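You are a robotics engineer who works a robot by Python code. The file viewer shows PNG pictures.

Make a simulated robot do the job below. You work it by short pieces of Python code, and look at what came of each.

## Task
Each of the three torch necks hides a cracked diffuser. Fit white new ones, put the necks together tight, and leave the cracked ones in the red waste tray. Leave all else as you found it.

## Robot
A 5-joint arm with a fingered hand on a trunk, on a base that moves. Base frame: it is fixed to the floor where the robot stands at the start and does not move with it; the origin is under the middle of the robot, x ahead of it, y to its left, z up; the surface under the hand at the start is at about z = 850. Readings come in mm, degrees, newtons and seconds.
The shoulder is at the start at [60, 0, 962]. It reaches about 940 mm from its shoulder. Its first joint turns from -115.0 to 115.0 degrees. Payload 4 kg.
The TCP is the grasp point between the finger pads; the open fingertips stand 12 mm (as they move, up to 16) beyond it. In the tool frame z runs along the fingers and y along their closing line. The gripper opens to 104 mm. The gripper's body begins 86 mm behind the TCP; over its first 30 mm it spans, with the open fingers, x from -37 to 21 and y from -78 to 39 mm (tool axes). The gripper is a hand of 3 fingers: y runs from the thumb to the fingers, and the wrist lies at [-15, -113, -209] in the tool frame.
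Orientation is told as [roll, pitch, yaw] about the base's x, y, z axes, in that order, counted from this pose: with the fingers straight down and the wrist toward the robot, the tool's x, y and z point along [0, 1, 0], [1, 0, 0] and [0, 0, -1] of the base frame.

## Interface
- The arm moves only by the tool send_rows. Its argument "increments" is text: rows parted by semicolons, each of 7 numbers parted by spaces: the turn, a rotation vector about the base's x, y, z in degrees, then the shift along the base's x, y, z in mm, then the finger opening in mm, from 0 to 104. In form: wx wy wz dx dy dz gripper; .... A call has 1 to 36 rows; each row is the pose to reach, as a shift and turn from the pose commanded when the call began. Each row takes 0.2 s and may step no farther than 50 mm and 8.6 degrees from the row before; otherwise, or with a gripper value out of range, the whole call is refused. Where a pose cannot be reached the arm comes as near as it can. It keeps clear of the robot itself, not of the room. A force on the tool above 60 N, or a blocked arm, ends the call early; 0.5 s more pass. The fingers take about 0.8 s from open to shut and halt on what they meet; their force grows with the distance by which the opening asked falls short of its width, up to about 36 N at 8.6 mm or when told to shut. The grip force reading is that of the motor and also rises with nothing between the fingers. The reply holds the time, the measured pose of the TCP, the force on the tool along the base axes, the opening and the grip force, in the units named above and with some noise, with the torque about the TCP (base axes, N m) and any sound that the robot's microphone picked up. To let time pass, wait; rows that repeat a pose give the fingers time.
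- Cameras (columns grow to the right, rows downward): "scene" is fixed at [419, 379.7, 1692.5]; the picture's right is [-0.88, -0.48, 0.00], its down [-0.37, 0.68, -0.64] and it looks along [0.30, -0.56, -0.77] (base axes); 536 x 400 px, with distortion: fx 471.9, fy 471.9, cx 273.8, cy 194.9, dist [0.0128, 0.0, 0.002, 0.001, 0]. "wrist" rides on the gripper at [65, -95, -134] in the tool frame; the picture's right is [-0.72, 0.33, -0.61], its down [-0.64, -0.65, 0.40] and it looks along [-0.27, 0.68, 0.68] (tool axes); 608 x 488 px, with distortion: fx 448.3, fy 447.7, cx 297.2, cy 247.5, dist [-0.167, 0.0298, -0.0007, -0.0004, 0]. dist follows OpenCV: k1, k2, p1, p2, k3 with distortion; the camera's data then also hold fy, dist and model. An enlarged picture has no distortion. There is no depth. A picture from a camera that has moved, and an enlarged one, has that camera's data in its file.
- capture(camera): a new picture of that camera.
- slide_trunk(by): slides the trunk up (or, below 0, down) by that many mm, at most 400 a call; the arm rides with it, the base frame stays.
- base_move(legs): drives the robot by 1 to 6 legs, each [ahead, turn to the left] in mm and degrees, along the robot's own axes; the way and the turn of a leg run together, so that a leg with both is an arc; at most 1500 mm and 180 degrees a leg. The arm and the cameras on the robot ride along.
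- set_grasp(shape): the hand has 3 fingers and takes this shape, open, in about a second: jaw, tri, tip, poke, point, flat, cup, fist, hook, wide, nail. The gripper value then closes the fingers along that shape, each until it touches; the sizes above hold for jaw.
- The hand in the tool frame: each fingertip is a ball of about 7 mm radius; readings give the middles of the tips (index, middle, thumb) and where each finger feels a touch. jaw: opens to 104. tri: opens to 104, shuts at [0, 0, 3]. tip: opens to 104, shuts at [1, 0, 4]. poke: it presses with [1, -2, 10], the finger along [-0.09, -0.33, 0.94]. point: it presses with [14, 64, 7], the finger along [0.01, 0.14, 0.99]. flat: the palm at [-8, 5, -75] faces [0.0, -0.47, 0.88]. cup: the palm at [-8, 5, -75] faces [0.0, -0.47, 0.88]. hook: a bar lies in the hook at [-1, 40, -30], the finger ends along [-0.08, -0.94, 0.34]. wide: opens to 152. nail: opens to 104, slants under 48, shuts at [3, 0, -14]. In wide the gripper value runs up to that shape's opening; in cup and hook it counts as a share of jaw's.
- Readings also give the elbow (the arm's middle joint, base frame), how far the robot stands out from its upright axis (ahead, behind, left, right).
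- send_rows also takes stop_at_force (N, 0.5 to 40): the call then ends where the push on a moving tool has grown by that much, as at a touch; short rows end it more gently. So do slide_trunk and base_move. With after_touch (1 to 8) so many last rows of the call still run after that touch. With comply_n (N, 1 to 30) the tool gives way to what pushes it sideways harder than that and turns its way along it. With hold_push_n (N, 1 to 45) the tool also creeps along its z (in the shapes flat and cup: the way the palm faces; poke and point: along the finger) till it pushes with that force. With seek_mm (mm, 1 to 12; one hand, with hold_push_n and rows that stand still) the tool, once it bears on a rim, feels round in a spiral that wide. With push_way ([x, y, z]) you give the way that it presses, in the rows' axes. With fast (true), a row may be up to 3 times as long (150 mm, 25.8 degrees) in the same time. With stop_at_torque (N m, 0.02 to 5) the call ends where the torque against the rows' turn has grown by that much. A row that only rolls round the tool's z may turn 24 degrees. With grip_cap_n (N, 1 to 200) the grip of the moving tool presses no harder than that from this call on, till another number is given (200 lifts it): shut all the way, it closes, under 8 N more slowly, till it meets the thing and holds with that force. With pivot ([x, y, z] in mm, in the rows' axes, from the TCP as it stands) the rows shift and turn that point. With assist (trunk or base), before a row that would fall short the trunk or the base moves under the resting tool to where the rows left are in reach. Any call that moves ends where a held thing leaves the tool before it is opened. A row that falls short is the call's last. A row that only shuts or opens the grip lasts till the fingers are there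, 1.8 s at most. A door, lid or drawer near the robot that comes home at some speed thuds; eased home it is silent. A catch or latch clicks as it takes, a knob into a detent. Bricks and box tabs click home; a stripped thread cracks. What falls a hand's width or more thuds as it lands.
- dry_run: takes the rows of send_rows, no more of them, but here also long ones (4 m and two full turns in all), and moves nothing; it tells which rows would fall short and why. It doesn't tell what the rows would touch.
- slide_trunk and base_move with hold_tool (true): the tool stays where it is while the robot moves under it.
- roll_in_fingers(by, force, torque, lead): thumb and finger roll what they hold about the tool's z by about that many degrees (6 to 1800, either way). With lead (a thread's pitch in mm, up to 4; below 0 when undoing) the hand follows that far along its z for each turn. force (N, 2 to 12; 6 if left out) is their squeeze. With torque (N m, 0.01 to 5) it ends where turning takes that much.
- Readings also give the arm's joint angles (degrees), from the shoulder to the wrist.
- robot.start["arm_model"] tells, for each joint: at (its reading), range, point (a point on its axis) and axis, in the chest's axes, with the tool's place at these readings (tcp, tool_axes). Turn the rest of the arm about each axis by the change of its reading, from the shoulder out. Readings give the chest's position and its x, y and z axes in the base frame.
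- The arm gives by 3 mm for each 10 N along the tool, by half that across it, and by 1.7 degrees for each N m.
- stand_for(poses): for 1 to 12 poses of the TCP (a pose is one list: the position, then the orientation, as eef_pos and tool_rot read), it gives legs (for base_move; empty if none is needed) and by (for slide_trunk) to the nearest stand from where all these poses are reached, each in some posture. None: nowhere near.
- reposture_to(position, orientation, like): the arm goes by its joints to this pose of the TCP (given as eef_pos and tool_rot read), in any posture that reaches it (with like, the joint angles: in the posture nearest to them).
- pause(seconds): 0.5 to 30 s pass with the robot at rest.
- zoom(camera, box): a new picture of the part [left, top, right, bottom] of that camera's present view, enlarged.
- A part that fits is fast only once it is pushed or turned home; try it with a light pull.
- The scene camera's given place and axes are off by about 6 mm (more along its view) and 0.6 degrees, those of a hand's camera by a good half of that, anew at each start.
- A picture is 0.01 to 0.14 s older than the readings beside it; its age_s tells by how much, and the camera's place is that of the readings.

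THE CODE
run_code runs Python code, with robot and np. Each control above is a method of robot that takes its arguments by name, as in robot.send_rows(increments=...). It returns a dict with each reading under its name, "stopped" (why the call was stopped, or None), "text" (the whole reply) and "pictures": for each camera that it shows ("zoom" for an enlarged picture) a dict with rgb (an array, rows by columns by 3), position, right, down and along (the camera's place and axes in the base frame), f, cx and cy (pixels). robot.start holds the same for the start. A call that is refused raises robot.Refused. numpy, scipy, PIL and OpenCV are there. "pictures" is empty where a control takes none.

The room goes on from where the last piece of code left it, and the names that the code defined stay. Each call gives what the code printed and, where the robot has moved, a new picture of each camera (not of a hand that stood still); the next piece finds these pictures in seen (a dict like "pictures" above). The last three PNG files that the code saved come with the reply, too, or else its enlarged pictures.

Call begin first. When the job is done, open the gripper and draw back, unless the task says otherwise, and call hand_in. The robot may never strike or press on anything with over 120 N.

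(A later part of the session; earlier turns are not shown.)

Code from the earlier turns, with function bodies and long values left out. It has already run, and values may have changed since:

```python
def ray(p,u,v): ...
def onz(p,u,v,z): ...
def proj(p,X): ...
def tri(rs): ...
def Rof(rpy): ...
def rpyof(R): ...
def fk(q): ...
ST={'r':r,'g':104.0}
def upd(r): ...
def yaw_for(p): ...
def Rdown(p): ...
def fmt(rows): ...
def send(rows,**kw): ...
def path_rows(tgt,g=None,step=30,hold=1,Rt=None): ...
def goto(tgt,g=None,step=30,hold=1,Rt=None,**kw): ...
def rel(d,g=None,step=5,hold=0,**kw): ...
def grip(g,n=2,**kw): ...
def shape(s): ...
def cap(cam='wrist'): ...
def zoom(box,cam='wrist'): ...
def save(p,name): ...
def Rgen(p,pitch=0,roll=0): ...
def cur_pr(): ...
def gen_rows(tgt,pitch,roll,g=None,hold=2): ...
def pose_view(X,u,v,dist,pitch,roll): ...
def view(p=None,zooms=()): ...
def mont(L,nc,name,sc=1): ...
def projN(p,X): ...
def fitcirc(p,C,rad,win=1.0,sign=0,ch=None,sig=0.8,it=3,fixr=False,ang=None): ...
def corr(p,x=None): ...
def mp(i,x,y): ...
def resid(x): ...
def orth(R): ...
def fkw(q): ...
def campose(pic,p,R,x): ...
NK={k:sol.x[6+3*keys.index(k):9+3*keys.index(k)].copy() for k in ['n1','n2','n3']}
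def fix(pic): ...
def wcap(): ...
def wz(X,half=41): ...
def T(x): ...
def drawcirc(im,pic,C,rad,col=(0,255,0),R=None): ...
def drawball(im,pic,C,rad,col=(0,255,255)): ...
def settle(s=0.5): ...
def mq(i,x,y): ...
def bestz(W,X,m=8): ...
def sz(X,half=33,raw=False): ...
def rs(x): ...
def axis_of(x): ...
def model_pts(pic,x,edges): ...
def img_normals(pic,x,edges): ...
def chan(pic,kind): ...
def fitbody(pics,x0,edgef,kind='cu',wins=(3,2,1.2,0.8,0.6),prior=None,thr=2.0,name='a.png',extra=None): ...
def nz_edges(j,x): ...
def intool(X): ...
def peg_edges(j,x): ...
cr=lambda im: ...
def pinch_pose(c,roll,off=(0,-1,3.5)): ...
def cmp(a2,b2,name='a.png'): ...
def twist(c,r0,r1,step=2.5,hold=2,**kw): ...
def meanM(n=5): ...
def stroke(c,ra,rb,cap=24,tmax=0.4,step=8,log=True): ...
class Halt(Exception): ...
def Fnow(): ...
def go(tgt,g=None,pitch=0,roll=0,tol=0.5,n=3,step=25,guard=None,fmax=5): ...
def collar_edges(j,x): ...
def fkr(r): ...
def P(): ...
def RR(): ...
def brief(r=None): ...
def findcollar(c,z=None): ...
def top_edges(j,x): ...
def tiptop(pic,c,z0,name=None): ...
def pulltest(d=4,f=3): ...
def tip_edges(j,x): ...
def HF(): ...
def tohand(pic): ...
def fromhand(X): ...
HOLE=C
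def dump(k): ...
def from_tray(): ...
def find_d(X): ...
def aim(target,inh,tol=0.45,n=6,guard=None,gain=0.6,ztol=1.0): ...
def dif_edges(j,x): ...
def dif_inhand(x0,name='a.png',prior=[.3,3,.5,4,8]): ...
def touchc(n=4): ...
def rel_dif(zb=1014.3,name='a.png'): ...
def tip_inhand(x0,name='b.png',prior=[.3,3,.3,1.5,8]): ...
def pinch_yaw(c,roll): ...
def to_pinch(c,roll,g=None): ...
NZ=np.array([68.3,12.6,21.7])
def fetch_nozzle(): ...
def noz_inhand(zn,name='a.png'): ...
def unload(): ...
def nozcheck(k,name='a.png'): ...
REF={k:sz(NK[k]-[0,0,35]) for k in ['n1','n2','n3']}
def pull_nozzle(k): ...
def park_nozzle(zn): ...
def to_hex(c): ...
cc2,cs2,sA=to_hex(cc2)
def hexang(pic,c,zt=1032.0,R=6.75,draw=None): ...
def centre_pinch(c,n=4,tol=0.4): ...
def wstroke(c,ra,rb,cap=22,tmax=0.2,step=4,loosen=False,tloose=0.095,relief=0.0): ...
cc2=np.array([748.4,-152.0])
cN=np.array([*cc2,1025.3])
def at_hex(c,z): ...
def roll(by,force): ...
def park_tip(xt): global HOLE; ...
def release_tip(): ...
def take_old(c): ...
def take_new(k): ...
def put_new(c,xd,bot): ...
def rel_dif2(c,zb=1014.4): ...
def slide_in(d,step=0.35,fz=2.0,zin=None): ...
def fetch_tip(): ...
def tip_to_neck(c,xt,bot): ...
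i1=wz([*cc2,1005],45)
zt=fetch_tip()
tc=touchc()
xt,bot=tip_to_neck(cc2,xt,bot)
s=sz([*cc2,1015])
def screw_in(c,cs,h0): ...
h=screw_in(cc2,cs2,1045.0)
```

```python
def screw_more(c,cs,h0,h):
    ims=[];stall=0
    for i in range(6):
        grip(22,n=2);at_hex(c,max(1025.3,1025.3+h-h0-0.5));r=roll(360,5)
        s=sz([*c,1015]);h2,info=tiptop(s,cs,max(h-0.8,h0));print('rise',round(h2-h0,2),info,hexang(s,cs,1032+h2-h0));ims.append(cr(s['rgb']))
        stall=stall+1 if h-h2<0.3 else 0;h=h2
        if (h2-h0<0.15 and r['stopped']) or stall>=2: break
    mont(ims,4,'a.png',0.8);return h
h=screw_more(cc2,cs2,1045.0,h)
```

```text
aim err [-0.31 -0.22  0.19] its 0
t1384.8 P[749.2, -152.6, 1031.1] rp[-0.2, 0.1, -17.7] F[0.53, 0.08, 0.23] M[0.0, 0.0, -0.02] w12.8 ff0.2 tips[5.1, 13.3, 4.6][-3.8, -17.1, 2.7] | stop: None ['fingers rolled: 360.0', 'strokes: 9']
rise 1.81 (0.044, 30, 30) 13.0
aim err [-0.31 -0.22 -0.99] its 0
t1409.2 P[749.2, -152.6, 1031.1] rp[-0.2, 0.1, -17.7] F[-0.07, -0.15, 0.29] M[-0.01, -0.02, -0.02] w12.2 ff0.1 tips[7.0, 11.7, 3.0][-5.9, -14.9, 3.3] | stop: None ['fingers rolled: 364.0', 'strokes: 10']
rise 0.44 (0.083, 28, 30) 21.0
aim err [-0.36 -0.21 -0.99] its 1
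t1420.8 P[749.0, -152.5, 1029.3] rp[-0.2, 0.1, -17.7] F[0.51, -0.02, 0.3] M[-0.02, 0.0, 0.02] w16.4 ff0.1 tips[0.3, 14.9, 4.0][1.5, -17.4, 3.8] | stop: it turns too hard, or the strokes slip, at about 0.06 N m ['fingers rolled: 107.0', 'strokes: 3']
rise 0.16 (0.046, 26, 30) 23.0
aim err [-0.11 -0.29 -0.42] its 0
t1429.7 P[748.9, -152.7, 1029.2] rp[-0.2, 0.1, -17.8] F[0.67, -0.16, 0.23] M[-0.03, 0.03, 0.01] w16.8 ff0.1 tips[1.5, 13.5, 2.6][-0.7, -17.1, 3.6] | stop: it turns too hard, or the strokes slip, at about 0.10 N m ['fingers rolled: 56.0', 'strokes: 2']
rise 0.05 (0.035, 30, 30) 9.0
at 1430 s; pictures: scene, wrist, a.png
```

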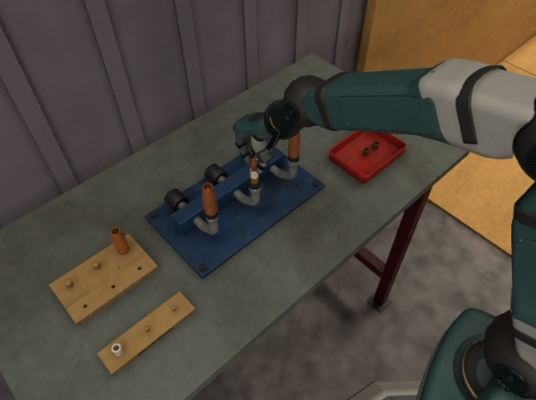

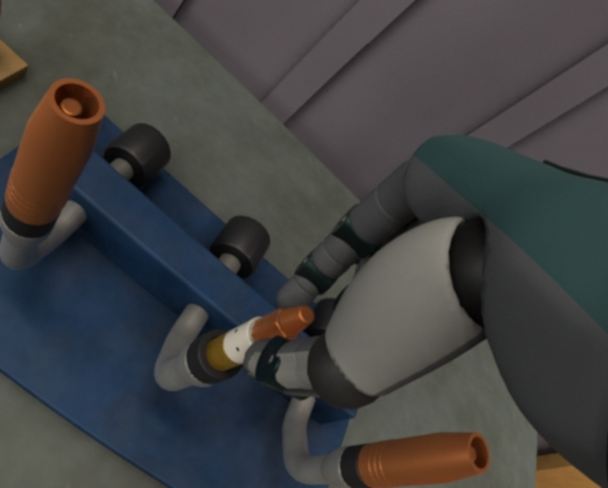

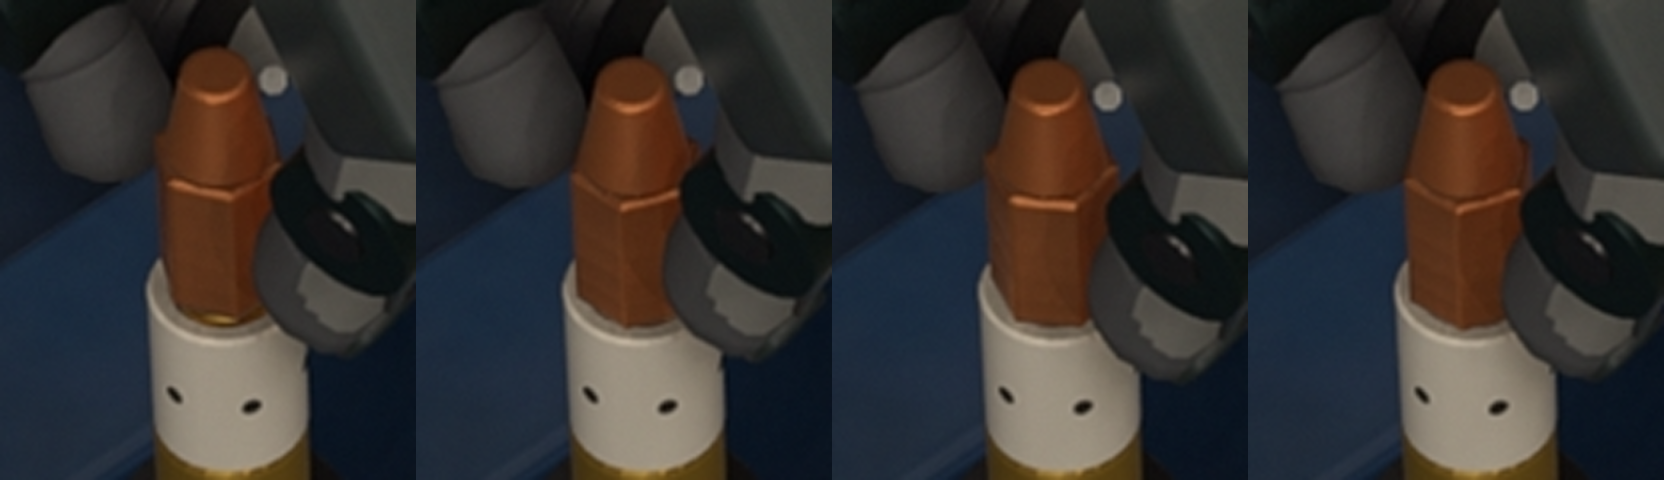

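```python
def look_hex(c,cs,name='a.png'):
    grip(40,n=3);settle();s=sz([*c,1015]);w=wz([*c,1025],50);cc,_=findcollar(c)
    i1=w['rgb'].copy();i2=s['rgb'].copy();a=hexang(w,cc,1032.4,draw=i1);b=hexang(s,cs,1032.4,draw=i2);print('hex wrist',a,'scene',b)
    mont([i1,cr(i2)],2,name);grip(24,n=3);return a,b
grip(24,n=2,grip_cap_n=24)
for i in range(2): roll(90,12)
look_hex(cc2,cs2)
```

```text
t1438.9 P[749.5, -151.8, 1029.7] rp[-0.2, 0.1, -17.7] F[-0.04, -0.61, 0.04] M[0.0, -0.01, 0.01] w18.4 ff0.1 tips[1.2, 13.6, 4.0][0.9, -16.9, 2.2] | stop: it turns too hard, or the strokes slip, at about 0.16 N m ['fingers rolled: 25.0', 'strokes: 2']
t1446.6 P[748.7, -152.6, 1030.0] rp[-0.2, 0.1, -17.8] F[-0.01, 0.24, 0.13] M[-0.02, -0.01, 0.02] w21.0 ff0.0 tips[0.0, 14.3, 3.8][0.5, -17.4, 1.3] | stop: it turns too hard, or the strokes slip, at about 0.09 N m ['fingers rolled: 44.0', 'strokes: 2']
hex wrist 39.0 scene 38.0
at 1451 s; pictures: scene, wrist, a.png
```

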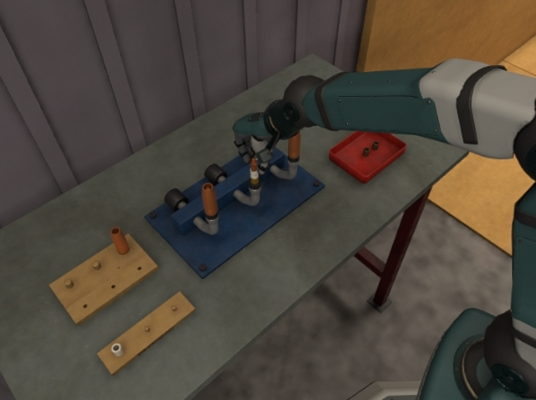

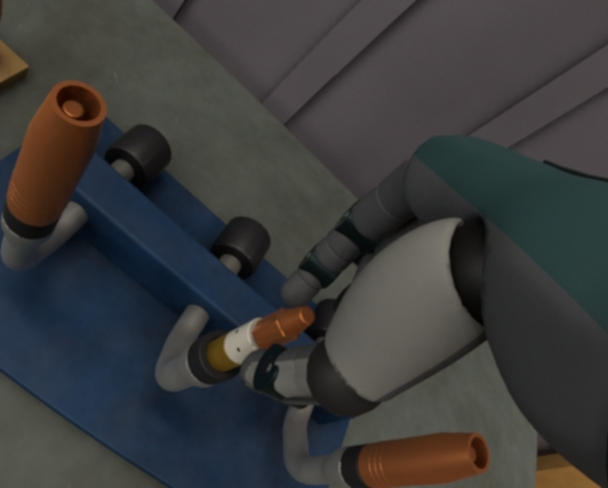

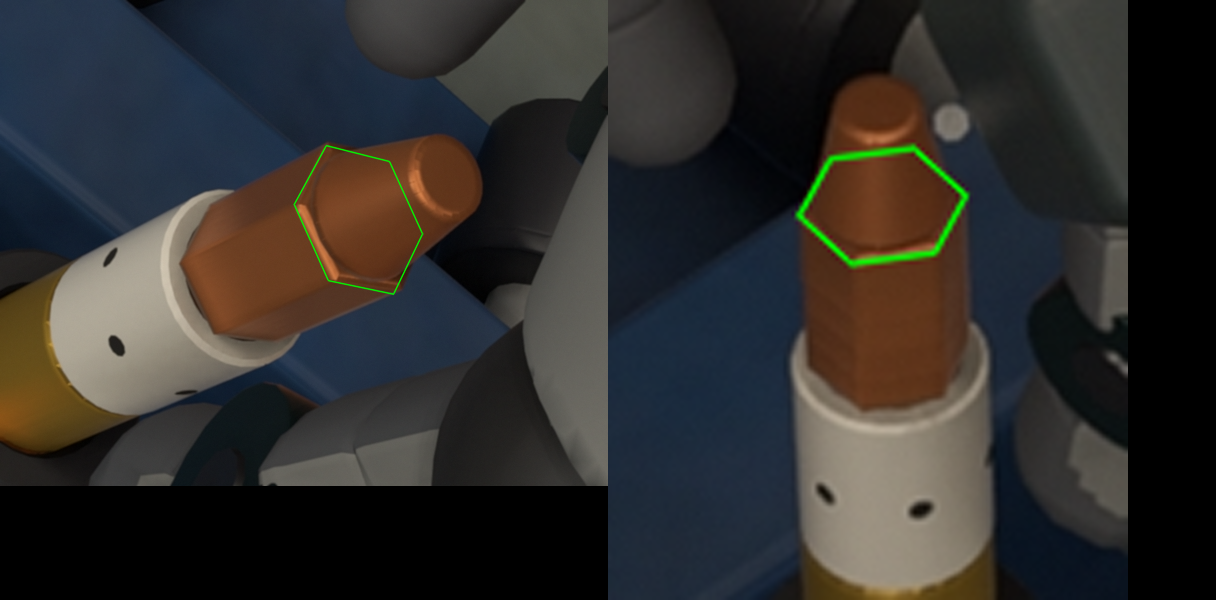

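```python
out=wstroke(cN,-26,26,cap=22,tmax=0.197,relief=0.12)
look_hex(cc2,cs2)
```

```text
pinch off by [ 0.06 -0.39 -0.3 ] (0.094, 76, 88)
 roll -26 Mz 0.032 F [ 1.4 -1.2 -0.1] tips [0.7, 7.8, 4.7] [0.0, -12.4, 2.2] touch [[-0.2, 4.7, 4.1], None, [0.8, -7.3, 1.4]] []
 roll -22 Mz 0.065 F [ 1.3  0.1 -0.1] tips [2.3, 8.1, 4.2] [0.7, -12.3, 2.7] touch [[1.3, 4.5, 4.9], None, [0.8, -7.3, 1.3]] []
 roll -18 Mz 0.115 F [ 1.7 -1.5 -0. ] tips [2.3, 8.1, 4.2] [-0.2, -12.2, 2.9] touch [[1.6, 5.2, 5.2], None, [0.8, -7.7, 1.9]] []
 roll -14 Mz 0.158 F [ 0.8 -2.5 -0.2] tips [1.3, 7.9, 4.8] [-0.2, -12.2, 2.9] touch [[0.3, 4.5, 4.6], None, [1.2, -8.3, 1.5]] []
 roll -10 Mz 0.16 F [ 1.1 -2.5 -0. ] tips [1.3, 7.9, 4.8] [1.0, -12.2, 2.6] touch [[-0.7, 4.8, 5.9], None, [2.1, -8.9, 3.5]] []
 roll -6 Mz 0.162 F [ 2.  -2.4  0.1] tips [1.3, 7.9, 4.8] [1.0, -12.2, 2.6] touch [[-0.1, 4.9, 5.1], None, [2.0, -7.6, 3.1]] []
 roll -2 Mz 0.18 F [-0.3 -0.6 -1.8] tips [1.3, 7.9, 4.8] [0.7, -12.5, 2.8] touch [[-0.1, 5.1, 4.7], None, [2.3, -7.7, 3.2]] []
 roll 2 Mz 0.185 F [ 0.5 -2.1 -1.6] tips [1.3, 7.9, 4.8] [0.7, -12.5, 2.8] touch [[0.4, 5.8, 5.2], None, [1.7, -7.5, 3.0]] []
 roll 6 Mz 0.188 F [ 0.8 -1.9 -2. ] tips [1.3, 7.9, 4.8] [-0.3, -11.7, 3.0] touch [[0.4, 4.9, 4.8], None, [2.8, -7.5, 4.0]] []
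 roll 10 Mz 0.19 F [-1.8  0.3 -0.1] tips [1.3, 7.9, 4.8] [0.8, -13.4, 3.5] touch [[-0.6, 4.5, 3.8], None, [1.9, -8.0, 2.7]] []
 roll 14 Mz -0.045 F [15.4  4.7  0.2] tips [1.7, 2.9, 3.3] [12.7, 9.2, -5.1] touch [[2.0, 1.3, 0.7], None, [5.3, -5.4, -13.4]] []
t1503.5 P[773.6, -166.5, 1038.2] rp[9.0, -0.6, -31.5] F[35.9, 9.53, 5.44] M[0.1, 0.28, -0.73] w26.5 ff0.0 tips[1.3, 18.1, 4.1][7.8, -16.4, 1.7] | stop: None ['touch: [-, -, [2.1, -26.5, -4.0]]']
Traceback (most recent call last):
  File "code101", line 1, in <module>
    out=wstroke(cN,-26,26,cap=22,tmax=0.197,relief=0.12)
  File "code85", line 28, in wstroke
    if np.linalg.norm(Fnow())>2: brief();raise Halt('not free')
                                         ^^^^^^^^^^^^^^^^^^^^^^
Halt: not free
at 1503 s; pictures: scene, wrist, 1432_zoom.png
```

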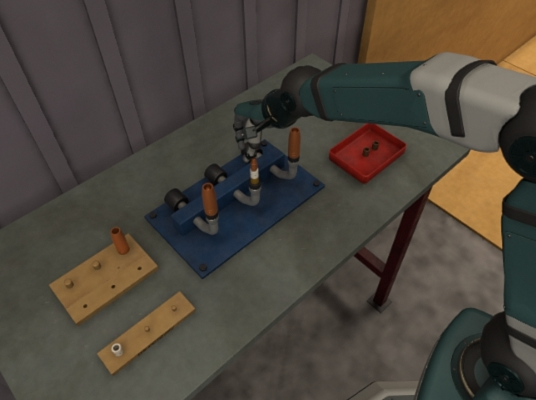

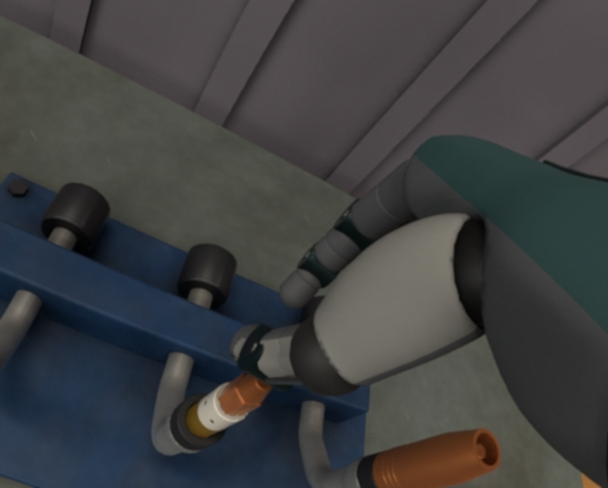

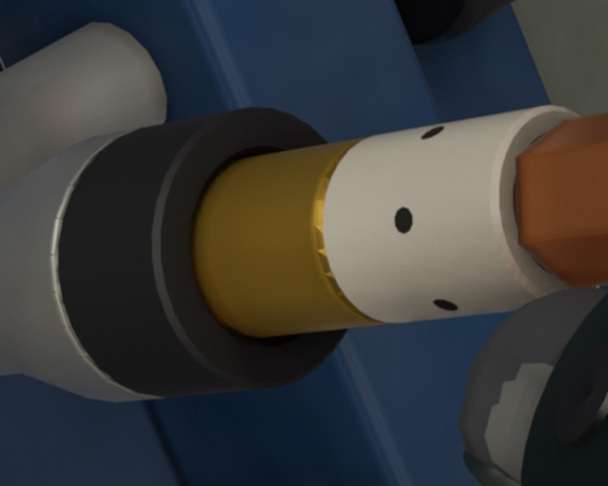

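```python
rel([24,-11,9],step=5,hold=2);brief()
for i in range(3):
    f=Fnow()
    if np.linalg.norm(f)<2: break
    rel(np.clip(f*0.6,-6,6)+f/np.linalg.norm(f)*1.5,step=3,hold=2);brief()
rel([3,-1,45],step=5,hold=2,stop_at_force=6);settle();brief();print(ST['r']['text'])
```

```text
t1505.6 P[778.7, -169.8, 1039.6] rp[8.7, -0.1, -31.1] F[23.07, 5.13, 4.58] M[0.01, 0.17, -0.57] w33.4 ff0.1 tips[1.3, 18.1, 4.1][6.9, -22.4, 2.2] | stop: None ['touch: [-, -, [1.4, -32.7, -4.0]]']
t1507.2 P[783.8, -161.9, 1041.9] rp[8.9, -0.2, -30.6] F[11.22, 6.39, 0.64] M[0.01, 0.08, -0.29] w26.6 ff0.1 tips[1.3, 18.1, 4.1][-1.5, -23.4, 3.0] | stop: None ['touch: [-, -, [-6.1, -31.9, -4.0]]']
t1509.3 P[788.2, -157.1, 1040.5] rp[8.9, 0.1, -29.8] F[0.24, 0.01, -0.2] M[-0.01, 0.0, 0.02] w25.4 ff0.0 tips[1.3, 18.1, 4.1][0.1, -19.9, 3.0] | stop: None 
t1512.5 P[791.2, -158.1, 1085.9] rp[8.9, 0.1, -29.8] F[0.23, -0.15, 0.3] M[0.01, -0.02, 0.01] w25.4 ff0.2 tips[1.3, 18.1, 4.1][0.1, -19.9, 3.0] | stop: None 
t: 1512.5
eef_pos: [792.3, -157.8, 1087.3]
tool_rot: [9.1, 0.0, -29.8]
force: [-0.1, -0.1, 0.5]
mean force: [0.23, -0.15, 0.3]
moment: [0.01, -0.02, 0.01]
grip_width: 25.4
finger_force: 0.2
shape: tip
fingertips: [[1.3, 18.1, 4.1], [-9.0, -3.1, -46.7], [0.1, -19.9, 3.0]]
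joint angles: [18.1, 13.6, 0.0, 97.4, 0.0, 31.2, 14.7]
elbow: [342.1, -34.7, 1383.0]
trunk travel left (down, up): [-575.0, 415.0]
robot x, y, heading: [171.8, 2.8, -0.2]
stands out: [662.0, 286.0, 326.0, 326.0]
chest position: [171.7, -0.1, 1061.5]
chest axes: [[1.0, 0.0002, 0.0], [-0.0002, 1.0, 0.0], [0.0, 0.0, 1.0]]
stops so far: 1, the hardest at 62 N
at 1512 s; pictures: scene, wrist
```

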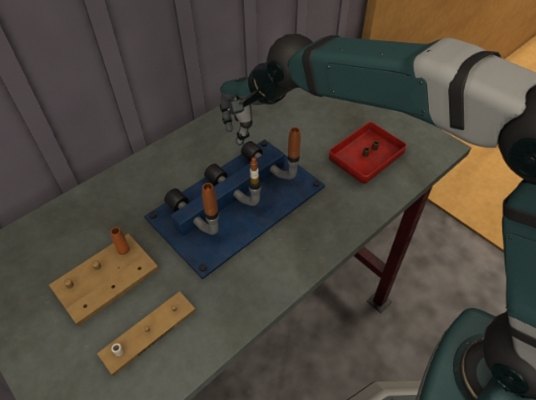

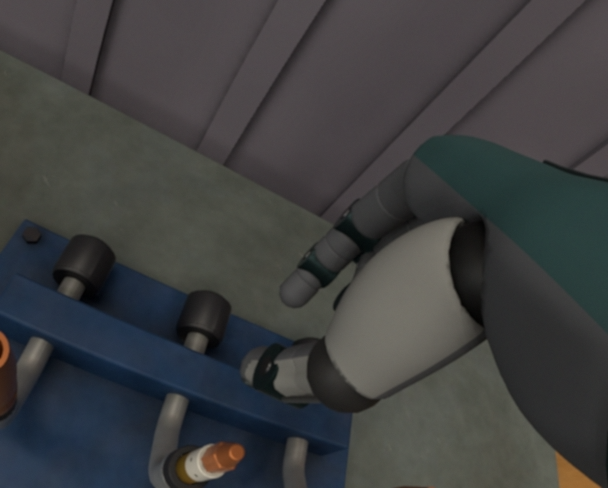

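```python
go([750,-152.5,1085],n=0);go([750,-152.5,1066],tol=1);settle();brief()
grip(40,n=3);settle()
s=sz([*cc2,1015]);w=wz([*cc2,1020],50);cc,info=findcollar(cc2);print(cc,info,tiptop(s,cs2,1045))
i1=w['rgb'].copy();i2=s['rgb'].copy();print(hexang(w,cc,1032.4,draw=i1),hexang(s,cs2,1032.4,draw=i2))
go([800,-180,1090],n=0);go([830,-215,1070],roll=30,n=0);settle();w2=wz([*cc2,1015],45)
mont([i1,cr(i2),w2],3,'a.png')
```

```text
t1514.7 P[750.6, -152.8, 1065.6] rp[-0.1, 0.0, -17.9] F[0.14, 0.52, 0.04] M[-0.01, 0.01, 0.0] w25.4 ff0.2 tips[1.3, 18.1, 4.1][0.1, -19.9, 3.0] | stop: None 
[ 747.21929037 -152.0057444 ] (0.083, 83, 88) (np.float64(1045.15), (0.106, 21, 30))
24.0 23.0
at 1520 s; pictures: scene, wrist, a.png
```

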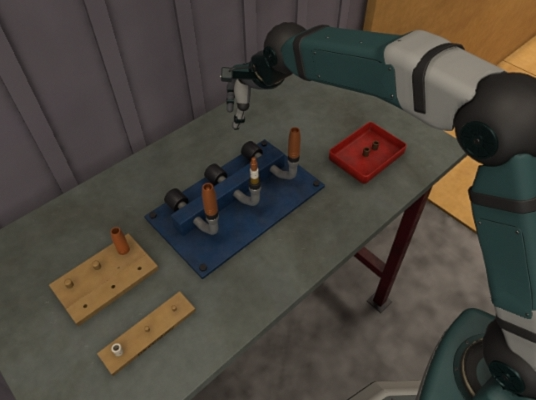

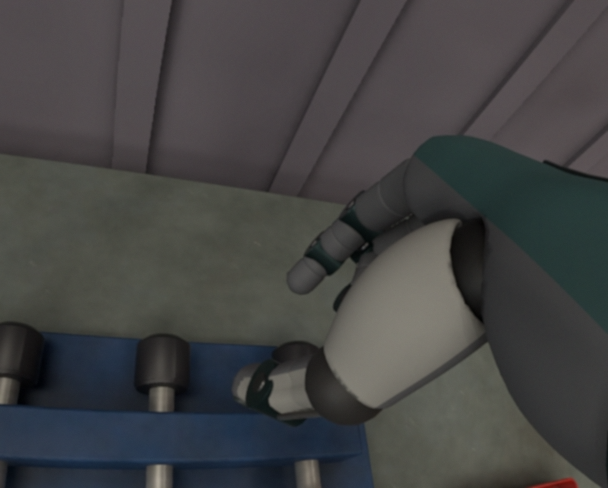

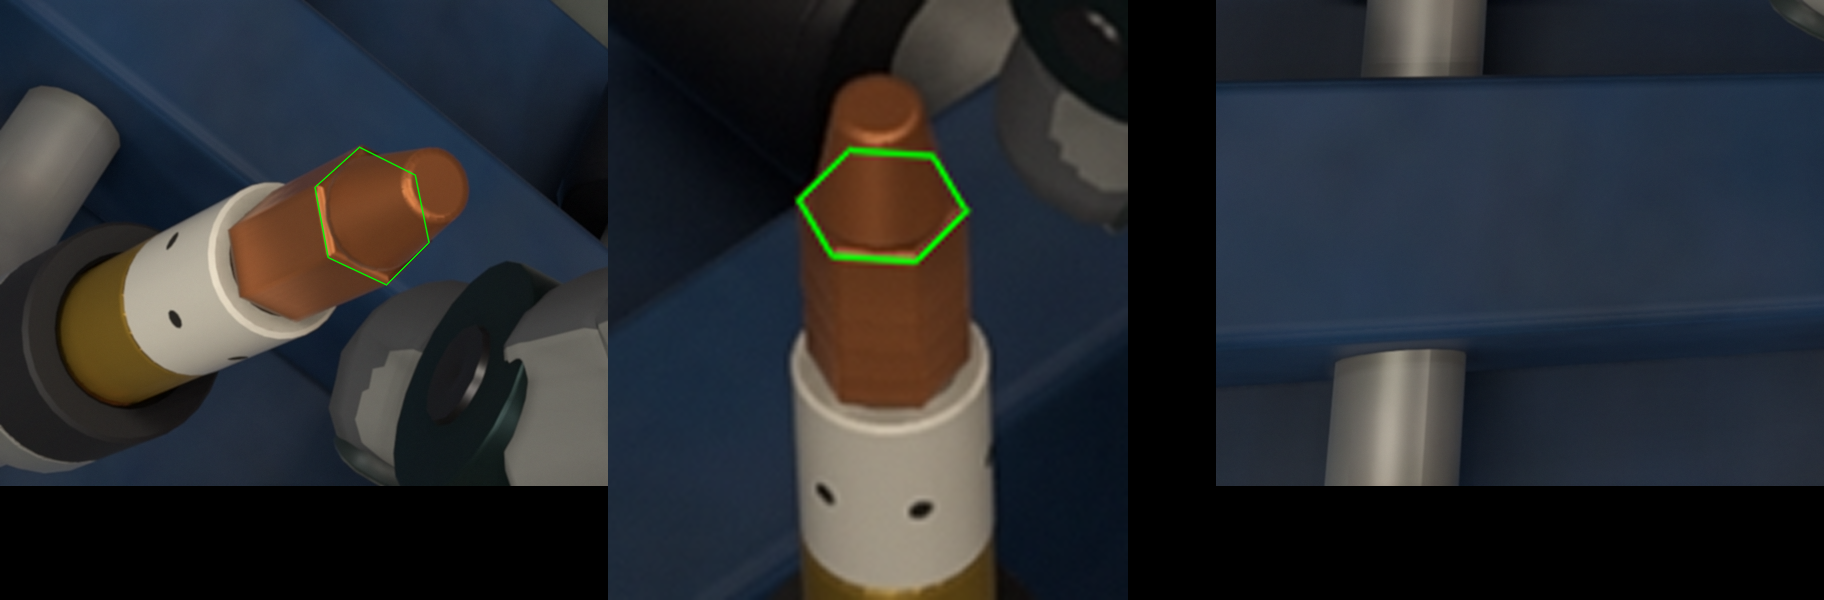

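```python
go([830,-180,1100],n=0)
def nozzle_on(c):
    zn=fetch_nozzle()
    p=P();go([p[0],p[1],1020],n=0,step=20);go([870,-10,1128],n=0,step=20);go([c[0]+2,c[1],1128],n=0,step=20);go([c[0]+2,c[1],1110],tol=1);settle();brief()
    xn,botn=noz_inhand(zn,name='b.png')
    aim([*c,1048],botn);brief()
    rel([0,0,-28],step=2.5,stop_at_force=4);brief()
    if not ST['r']['stopped']:
        aim([*c,1020],botn,n=3);print(findcollar(c))
        rel([0,0,-40],step=1.5,stop_at_force=4);settle();brief()
    print('bottom',fromhand(botn).round(1))
    mont([wz([*c,1010],70),sz([*c,1015])],2,'a.png');return botn
botn=nozzle_on(cc2)
```

```text
nozzle [943.86  56.26 933.3 ] 7.38 0.003135861260031181 70
aim err [ 0.42  0.36 -0.84] its 5
t1539.8 P[944.9, 56.3, 909.8] rp[-0.0, -0.1, 3.3] F[0.25, -0.3, 0.01] M[0.0, 0.01, 0.0] w45.4 ff0.1 tips[7.5, 29.4, 3.9][0.4, -31.4, 3.0] | stop: None 
t1542.6 P[945.1, 56.3, 908.7] rp[-0.0, -0.1, 3.3] F[0.68, -0.3, 0.38] M[0.03, -0.01, 0.01] w15.9 ff9.4 tips[10.0, 11.9, 3.5][-0.3, -19.4, 3.5] | stop: None ['touch: [[7.6, 7.6, 4.0], [-7.1, 9.9, 4.2], [-1.0, -14.8, 3.3]]']
t1545.9 P[945.1, 56.3, 939.8] rp[-0.0, -0.1, 3.3] F[-0.12, 0.13, -1.19] M[0.03, 0.01, -0.01] w13.9 ff10.2 tips[9.0, 12.5, 4.4][1.6, -18.9, 3.2] | stop: None ['touch: [[7.4, 7.6, 4.6], [-6.9, 8.3, 4.4], [-0.9, -13.6, 2.5]]']
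t1554.4 P[750.5, -152.5, 1109.4] rp[0.2, 0.0, -18.2] F[-0.11, 0.21, -1.42] M[0.06, 0.01, 0.0] w13.8 ff10.1 tips[8.6, 11.7, 5.0][-0.3, -18.3, 2.7] | stop: None ['touch: [[6.4, 6.6, 4.8], [-6.9, 9.3, 3.6], [-2.0, -12.5, 3.0]]']
nozzle in hand [-2.58 -0.75 24.52 -0.52  1.23] (0.052, 57, 59) bottom [ -1.97  -2.22 -43.77]
aim err [-0.13  0.25 -0.59] its 2
t1556.4 P[751.0, -150.8, 1092.4] rp[0.1, -0.1, -17.9] F[-0.43, 0.33, -1.3] M[0.03, 0.0, 0.02] w13.8 ff10.1 tips[9.6, 12.8, 4.8][1.8, -18.2, 4.2] | stop: None ['touch: [[6.6, 6.9, 4.5], [-6.5, 9.0, 4.1], [-0.8, -13.7, 2.5]]']
t1559.3 P[750.2, -149.6, 1062.2] rp[0.1, -0.0, -17.8] F[1.3, 0.0, 0.0] M[0.0, 0.02, 0.0] w13.8 ff9.6 tips[9.5, 11.2, 5.3][-0.1, -17.3, 3.5] | stop: None ['touch: [[7.3, 7.2, 5.0], [-7.8, 8.4, 3.7], [-1.9, -13.1, 3.0]]']
aim err [-0.08  0.34  0.62] its 1
(array([ 747.73281045, -151.75083508]), (0.081, 83, 88))
t1562.6 P[750.5, -150.8, 1059.7] rp[0.1, -0.1, -17.9] F[-0.04, -0.62, 0.73] M[-0.03, 0.02, -0.01] w13.9 ff10.2 tips[9.5, 11.2, 5.3][-0.1, -17.3, 3.5] | stop: None ['touch: [[7.1, 6.9, 5.2], [-8.4, 8.8, 4.0], [-2.0, -13.1, 2.6]]']
bottom [ 748.1 -152.3 1016. ]
at 1563 s; pictures: scene, wrist, b.png, a.png
```

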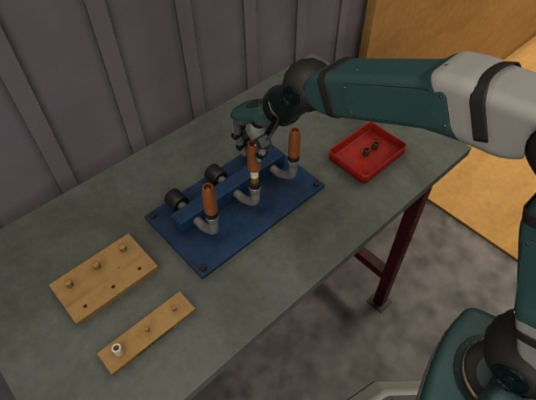

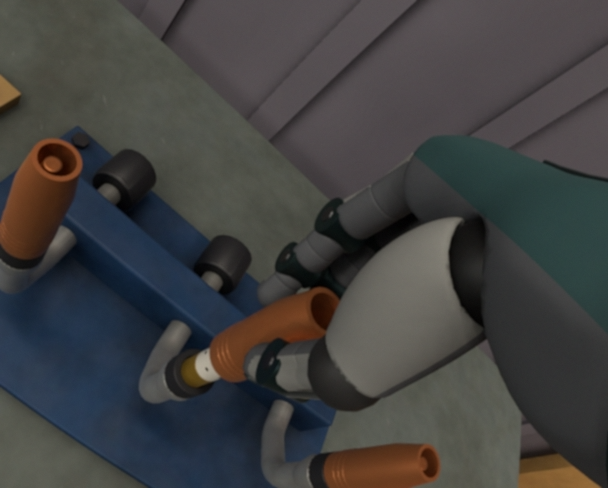

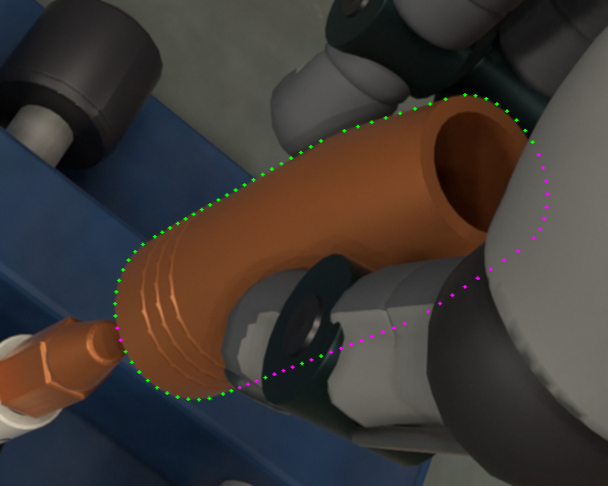

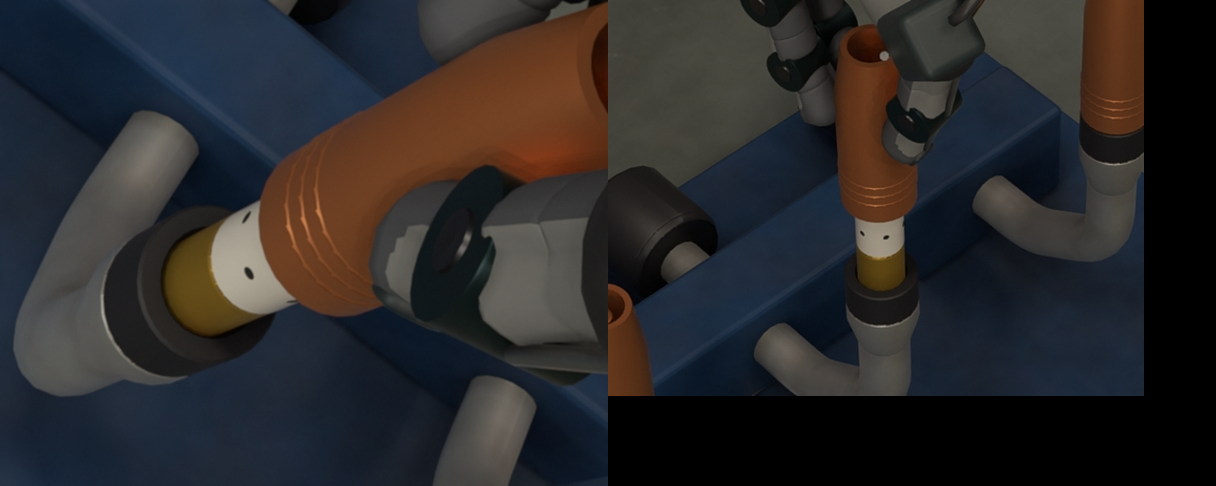

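```python
def rel_noz(c,zb=1015.1):
    ims=[];out=[]
    for pic in (wz([*c,1035],95),sz([*c,1030])):
        cc,info=findcollar(c,pic);top=fromhand([-2.3,-1,24.5])
        x,info2=fitbody([pic],[top[0],top[1],zb+NZ[0],0,0],nz_edges,kind='red',prior=[3,3,.02,4,4],wins=(3,2,1.2,0.8,0.6),name=None);ims+=ST['ims']
        b=x[:3]-NZ[0]*axis_of(x);print('bottom offset',(b[:2]-cc).round(2),'top offset',(x[:2]-cc).round(2),info,info2);out.append(b[:2]-cc)
    mont(ims,2,'b.png');return np.mean(out,0)
o=rel_noz(cc2)
```

```text
bottom offset [ 0.71 -1.54] top offset [ 1.07 -0.15] (0.073, 81, 88) (0.086, 55, 61)
bottom offset [ 0.65 -2.09] top offset [ 0.18 -0.01] (0.095, 65, 82) (0.053, 64, 73)
at 1563 s; pictures: b.png
```

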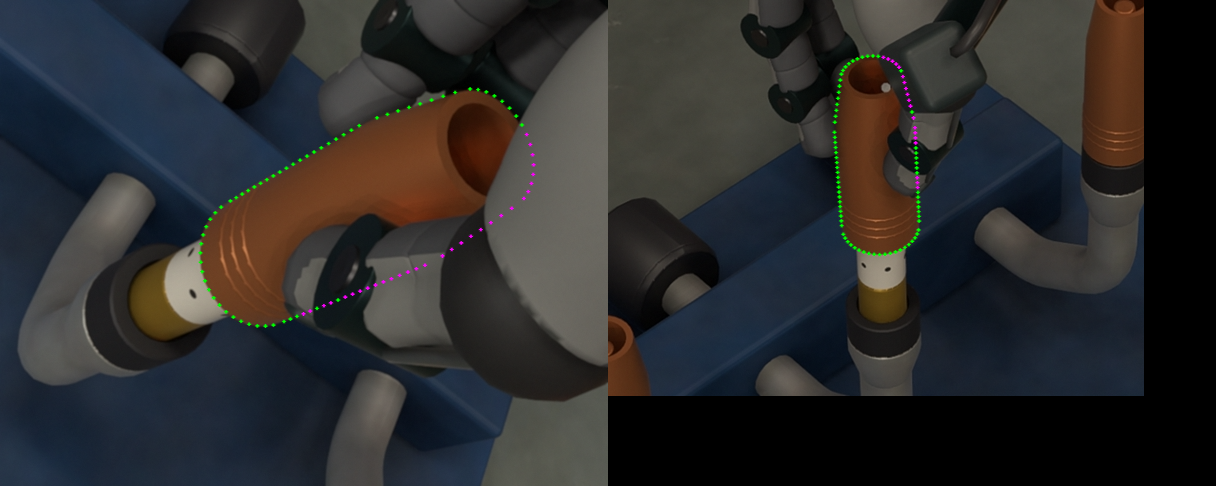

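```python
rel([-0.4,1.4,1.5],step=0.7,hold=2);brief()
rel([0,0,-36],step=1.5,stop_at_force=4);settle();brief();print('bottom',fromhand(botn).round(1))
if fromhand(botn)[2]>1005: o=rel_noz(cc2)
mont([wz([*cc2,1010],70),sz([*cc2,1015])],2,'a.png')
```

```text
t1563.7 P[750.8, -148.8, 1060.4] rp[0.1, -0.1, -17.7] F[0.02, -0.05, -0.89] M[0.01, 0.0, 0.01] w13.8 ff10.0 tips[9.5, 11.2, 5.3][-0.1, -17.3, 3.5] | stop: None ['touch: [[7.8, 6.4, 5.3], [-7.4, 8.9, 3.6], [-1.6, -12.6, 2.9]]']
t1568.8 P[750.9, -149.7, 1033.9] rp[0.1, -0.1, -17.8] F[-0.4, 0.42, -1.3] M[-0.03, 0.01, -0.01] w14.2 ff9.8 tips[9.5, 11.2, 5.3][-0.1, -18.2, 2.5] | stop: None ['touch: [[6.2, 7.0, 4.6], [-6.8, 8.3, 3.4], [-1.2, -13.3, 2.9]]']
bottom [ 748.4 -151.1  990.2]
at 1569 s; pictures: scene, wrist, a.png
```

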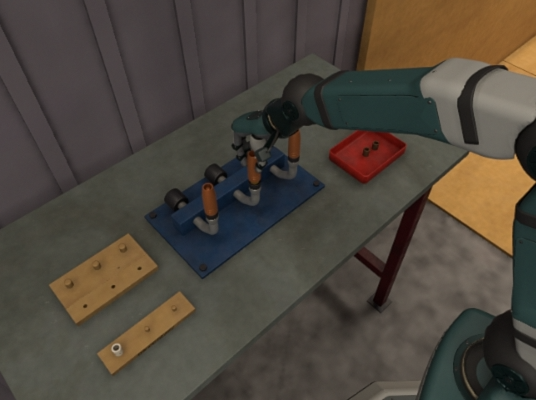

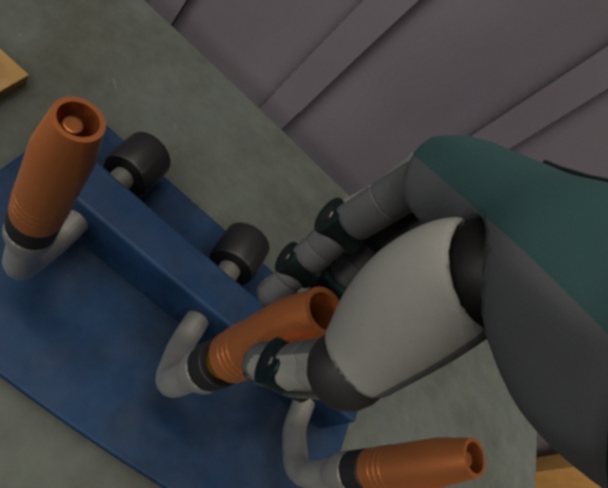

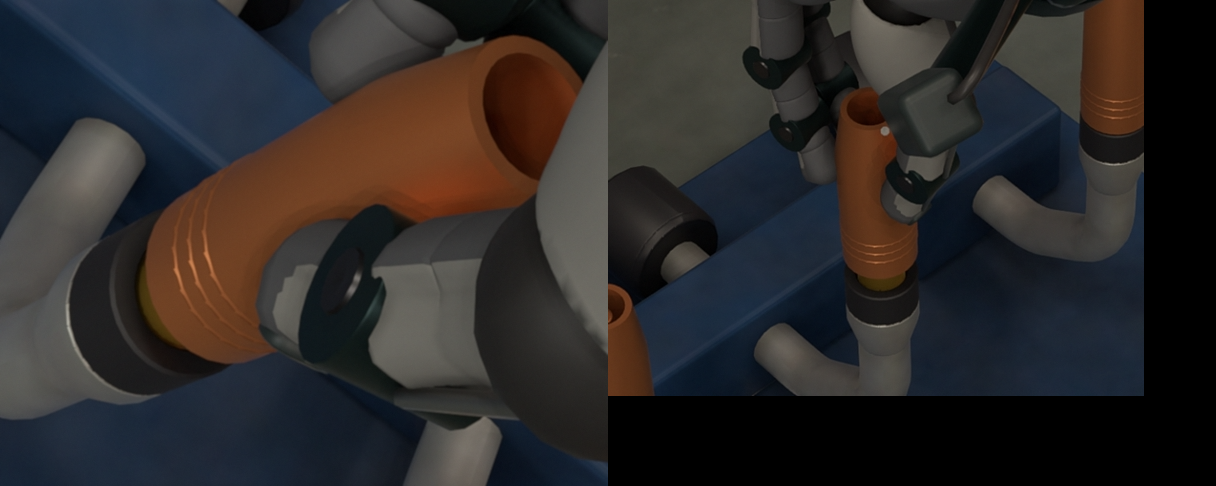

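```python
def push_home(k,d=(0,0)):
    rel([*d,0],step=0.5,hold=1)
    grip(0,n=3,grip_cap_n=22);brief()
    r=rel([0,0,-22],step=1,stop_at_force=24);brief();settle();print('bottom',fromhand(botn).round(1),Fnow())
    unload()
    grip(0,n=2,grip_cap_n=8);grip(30,n=2);grip(46,n=2);settle();brief()
    rel([0,0,75],step=6,hold=1,stop_at_force=6);settle();brief()
    s=sz(NK[k]-[0,0,35]);d=np.abs(s['rgb'].astype(int)-REF[k]['rgb'].astype(int))
    mont([REF[k],s,np.clip(d*4,0,255).astype(np.uint8)],3,'a.png')
push_home('n2',(-0.3,-0.9))
```

```text
t1570.2 P[751.0, -150.5, 1034.0] rp[0.1, -0.1, -17.9] F[-1.09, 1.56, -0.49] M[0.04, -0.01, 0.03] w11.5 ff22.3 tips[8.3, 10.0, 4.8][0.0, -18.2, 3.4] | stop: None ['touch: [[6.0, 7.3, 5.3], [-7.1, 8.9, 4.3], [-2.0, -14.0, 3.5]]']
t1574.8 P[752.3, -149.5, 1023.9] rp[0.1, -0.7, -17.8] F[-0.2, 1.3, 17.6] M[-0.01, 0.09, 0.01] w11.6 ff21.7 tips[8.3, 9.8, 4.2][-1.4, -18.1, 3.3] | stop: None ['touch: [[5.8, 6.7, 3.0], [-7.2, 8.4, 3.8], [-2.2, -14.0, 2.8]]', 'heard: snap']
bottom [ 749.8 -151.   979.7] [-0.65  2.31 17.92]
t1577.7 P[750.3, -149.6, 1022.9] rp[0.1, -0.2, -17.9] F[-0.05, 1.26, 2.04] M[-0.02, -0.04, -0.03] w11.3 ff22.2 tips[8.3, 9.8, 4.2][-1.4, -18.1, 3.3] | stop: None ['touch: [[6.1, 5.7, 4.2], [-8.2, 9.3, 4.1], [-2.2, -13.4, 3.2]]']
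t1581.2 P[750.8, -149.8, 1022.0] rp[0.1, -0.2, -17.8] F[0.1, 0.1, -0.27] M[0.02, -0.01, -0.01] w43.3 ff0.1 tips[9.1, 30.1, 5.0][0.2, -31.5, 3.0] | stop: None 
t1585.2 P[750.5, -150.8, 1095.8] rp[0.1, -0.1, -17.9] F[0.03, -0.27, 0.23] M[-0.01, 0.02, -0.01] w43.3 ff0.0 tips[9.1, 30.1, 5.0][0.2, -31.5, 3.0] | stop: None
at 1585 s; pictures: scene, wrist, a.png
```

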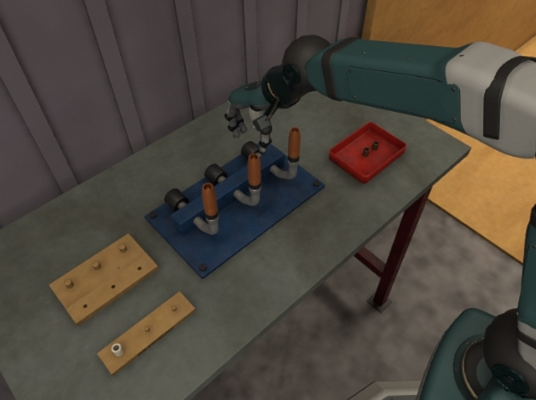

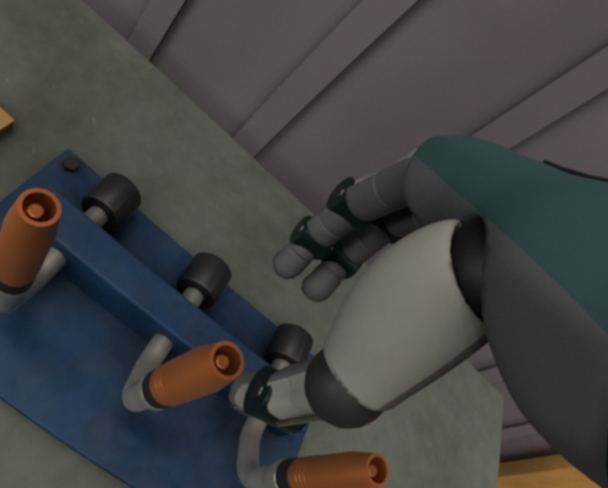

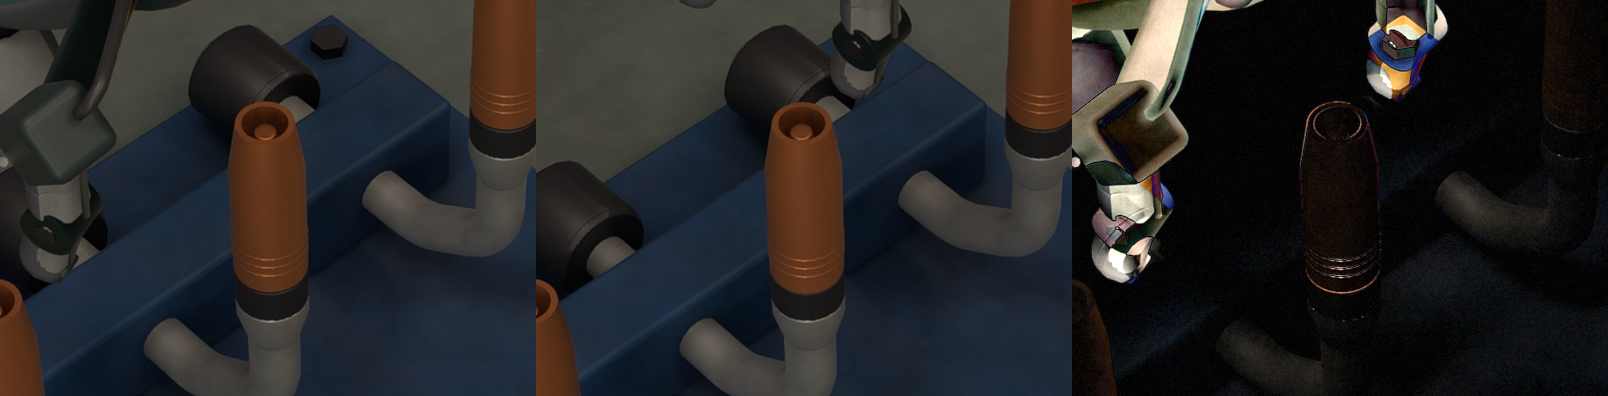

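```python
cc1=pull_nozzle('n1')
```

```text
nozzle [ 713.09 -255.28 1047.45] 7.48 0.0005156149007201627 70 collar [ 712.78 -255.47] (0.054, 49, 67)
aim err [0.3  0.35 0.8 ] its 1
t1593.5 P[714.7, -256.1, 1022.2] rp[-0.1, 0.1, -29.5] F[-0.21, 0.46, -0.01] M[-0.02, -0.04, -0.02] w43.3 ff0.0 tips[9.1, 30.1, 5.0][0.2, -31.5, 3.0] | stop: None 
t1596.5 P[715.3, -256.0, 1022.4] rp[-0.0, 0.0, -29.6] F[1.44, 0.69, -0.15] M[-0.02, -0.03, 0.0] w14.3 ff19.8 tips[8.6, 10.6, 3.4][0.1, -19.4, 3.2] | stop: None ['touch: [[7.5, 6.8, 4.7], [-6.8, 8.1, 3.8], [-0.9, -13.8, 3.4]]']
t1600.3 P[713.6, -255.5, 1043.7] rp[-0.1, -0.2, -29.4] F[1.3, -0.8, -1.7] M[0.02, -0.05, 0.0] w12.7 ff20.2 tips[7.5, 11.4, 4.0][-1.3, -19.3, 3.4] | stop: None ['touch: [[5.1, 7.2, 4.5], [-7.9, 9.1, 3.8], [-2.6, -13.6, 2.7]]', 'heard: pop']
t1601.7 P[713.7, -255.5, 1043.7] rp[-0.1, -0.2, -29.4] F[1.24, 0.05, -1.34] M[0.01, -0.03, 0.02] w14.5 ff9.8 tips[9.3, 11.1, 3.8][-1.3, -19.3, 3.4] | stop: None ['touch: [[7.0, 7.4, 4.4], [-7.2, 7.8, 3.4], [-1.3, -13.5, 3.0]]']
at 1602 s; pictures: scene, wrist, a.png
```

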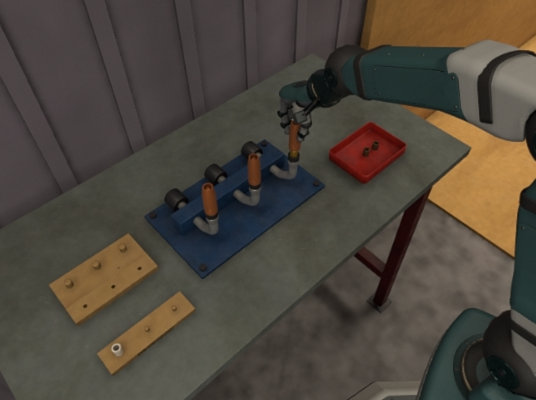

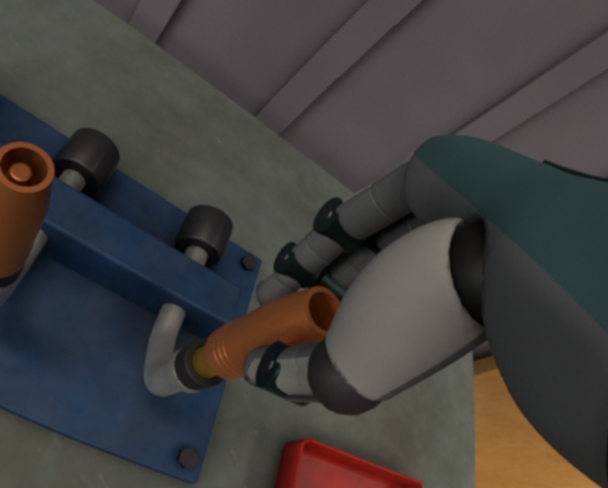

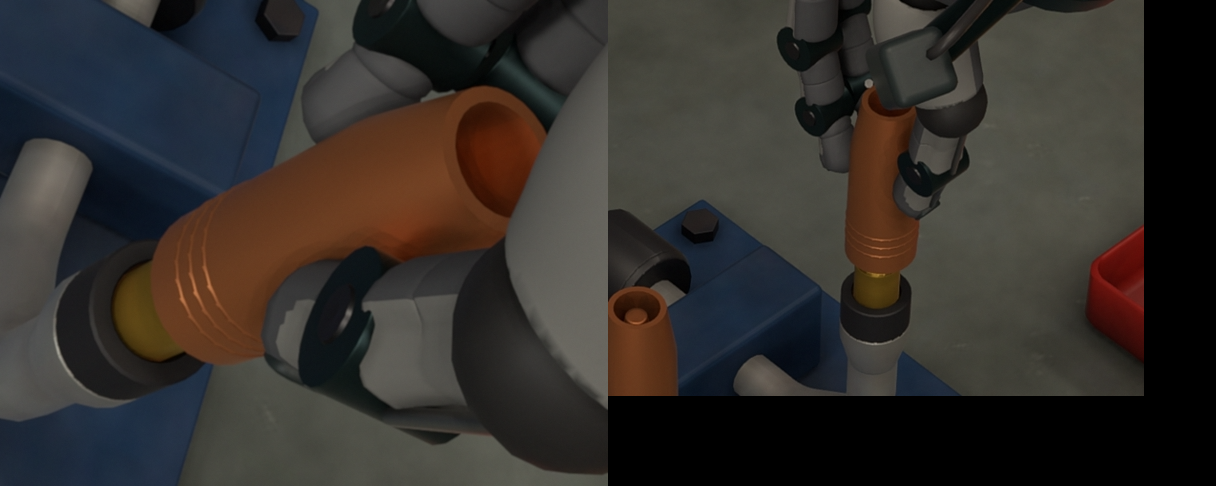

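```python
park_nozzle(1047.6-1022.4)
i0=wcap()
cc1,cs1,sA1=to_hex(cc1)
w=wz([*cc1,1022],50);i1=w['rgb'].copy();i2=sA1['rgb'].copy();print(hexang(w,cc1,1032.4,draw=i1),hexang(sA1,cs1,1032.4,draw=i2));mont([i0,i1,cr(i2)],3,'b.png')
```

```text
t1605.9 P[712.9, -255.1, 1110.1] rp[-0.1, -0.1, -29.4] F[-0.3, 0.5, -1.6] M[0.02, -0.01, -0.05] w14.4 ff10.3 tips[9.9, 11.2, 3.9][0.2, -19.8, 3.2] | stop: None ['touch: [[6.8, 7.2, 4.4], [-6.0, 8.1, 4.1], [-1.1, -14.9, 3.0]]']
t1614.6 P[946.6, 56.1, 949.8] rp[0.1, -0.1, 3.1] F[0.21, -0.78, -1.31] M[-0.02, -0.02, 0.03] w14.3 ff10.0 tips[9.9, 11.2, 3.9][-0.2, -19.7, 2.2] | stop: None ['touch: [[6.9, 6.9, 4.2], [-5.5, 9.0, 4.5], [-0.6, -12.7, 2.8]]']
nozzle in hand [-1.82  0.46 25.05  1.24  0.37] (0.091, 58, 65) bottom [-3.300e+00  2.000e-02 -4.323e+01]
aim err [-0.15  0.71  0.32] its 5
t1619.6 P[948.3, 54.9, 927.9] rp[-0.0, -0.1, 3.1] F[0.12, 0.02, -1.38] M[0.01, 0.0, 0.05] w14.3 ff10.0 tips[9.9, 11.2, 3.9][-0.2, -19.7, 2.2] | stop: None ['touch: [[7.4, 6.9, 3.6], [-5.9, 8.6, 3.9], [-0.7, -14.0, 2.9]]']
t1623.2 P[948.6, 56.2, 907.7] rp[0.1, -0.1, 3.1] F[-0.19, -0.44, -0.44] M[0.01, -0.03, 0.0] w14.7 ff10.2 tips[9.1, 10.2, 4.1][1.3, -19.9, 3.3] | stop: None ['touch: [[5.9, 7.7, 3.8], [-7.3, 7.9, 4.4], [-0.9, -15.2, 3.8]]']
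bottom [945.4  56.1 864.4]
t1628.4 P[948.4, 56.2, 967.4] rp[0.1, -0.1, 3.1] F[-0.07, 0.11, 0.08] M[-0.03, 0.0, -0.05] w42.3 ff0.0 tips[8.5, 29.5, 3.4][-0.2, -30.2, 3.0] | stop: None 
t1640.9 P[713.7, -255.3, 1067.8] rp[0.1, -0.2, -29.7] F[-0.12, 0.24, 0.23] M[-0.01, 0.02, -0.01] w29.5 ff0.1 tips[-0.4, 21.0, 4.1][0.0, -23.6, 2.9] | stop: None 
collar wrist [ 712.15 -255.07] (0.086, 83, 88) scene [ 712.55 -256.13] (0.065, 73, 88)
hex scene 17.0 wrist 15.0 top (np.float64(1044.18), (0.023, 30, 30)) pinch yaw -29.523106791584993
17.0 17.0
at 1641 s; pictures: scene, wrist, a.png, b.png
```

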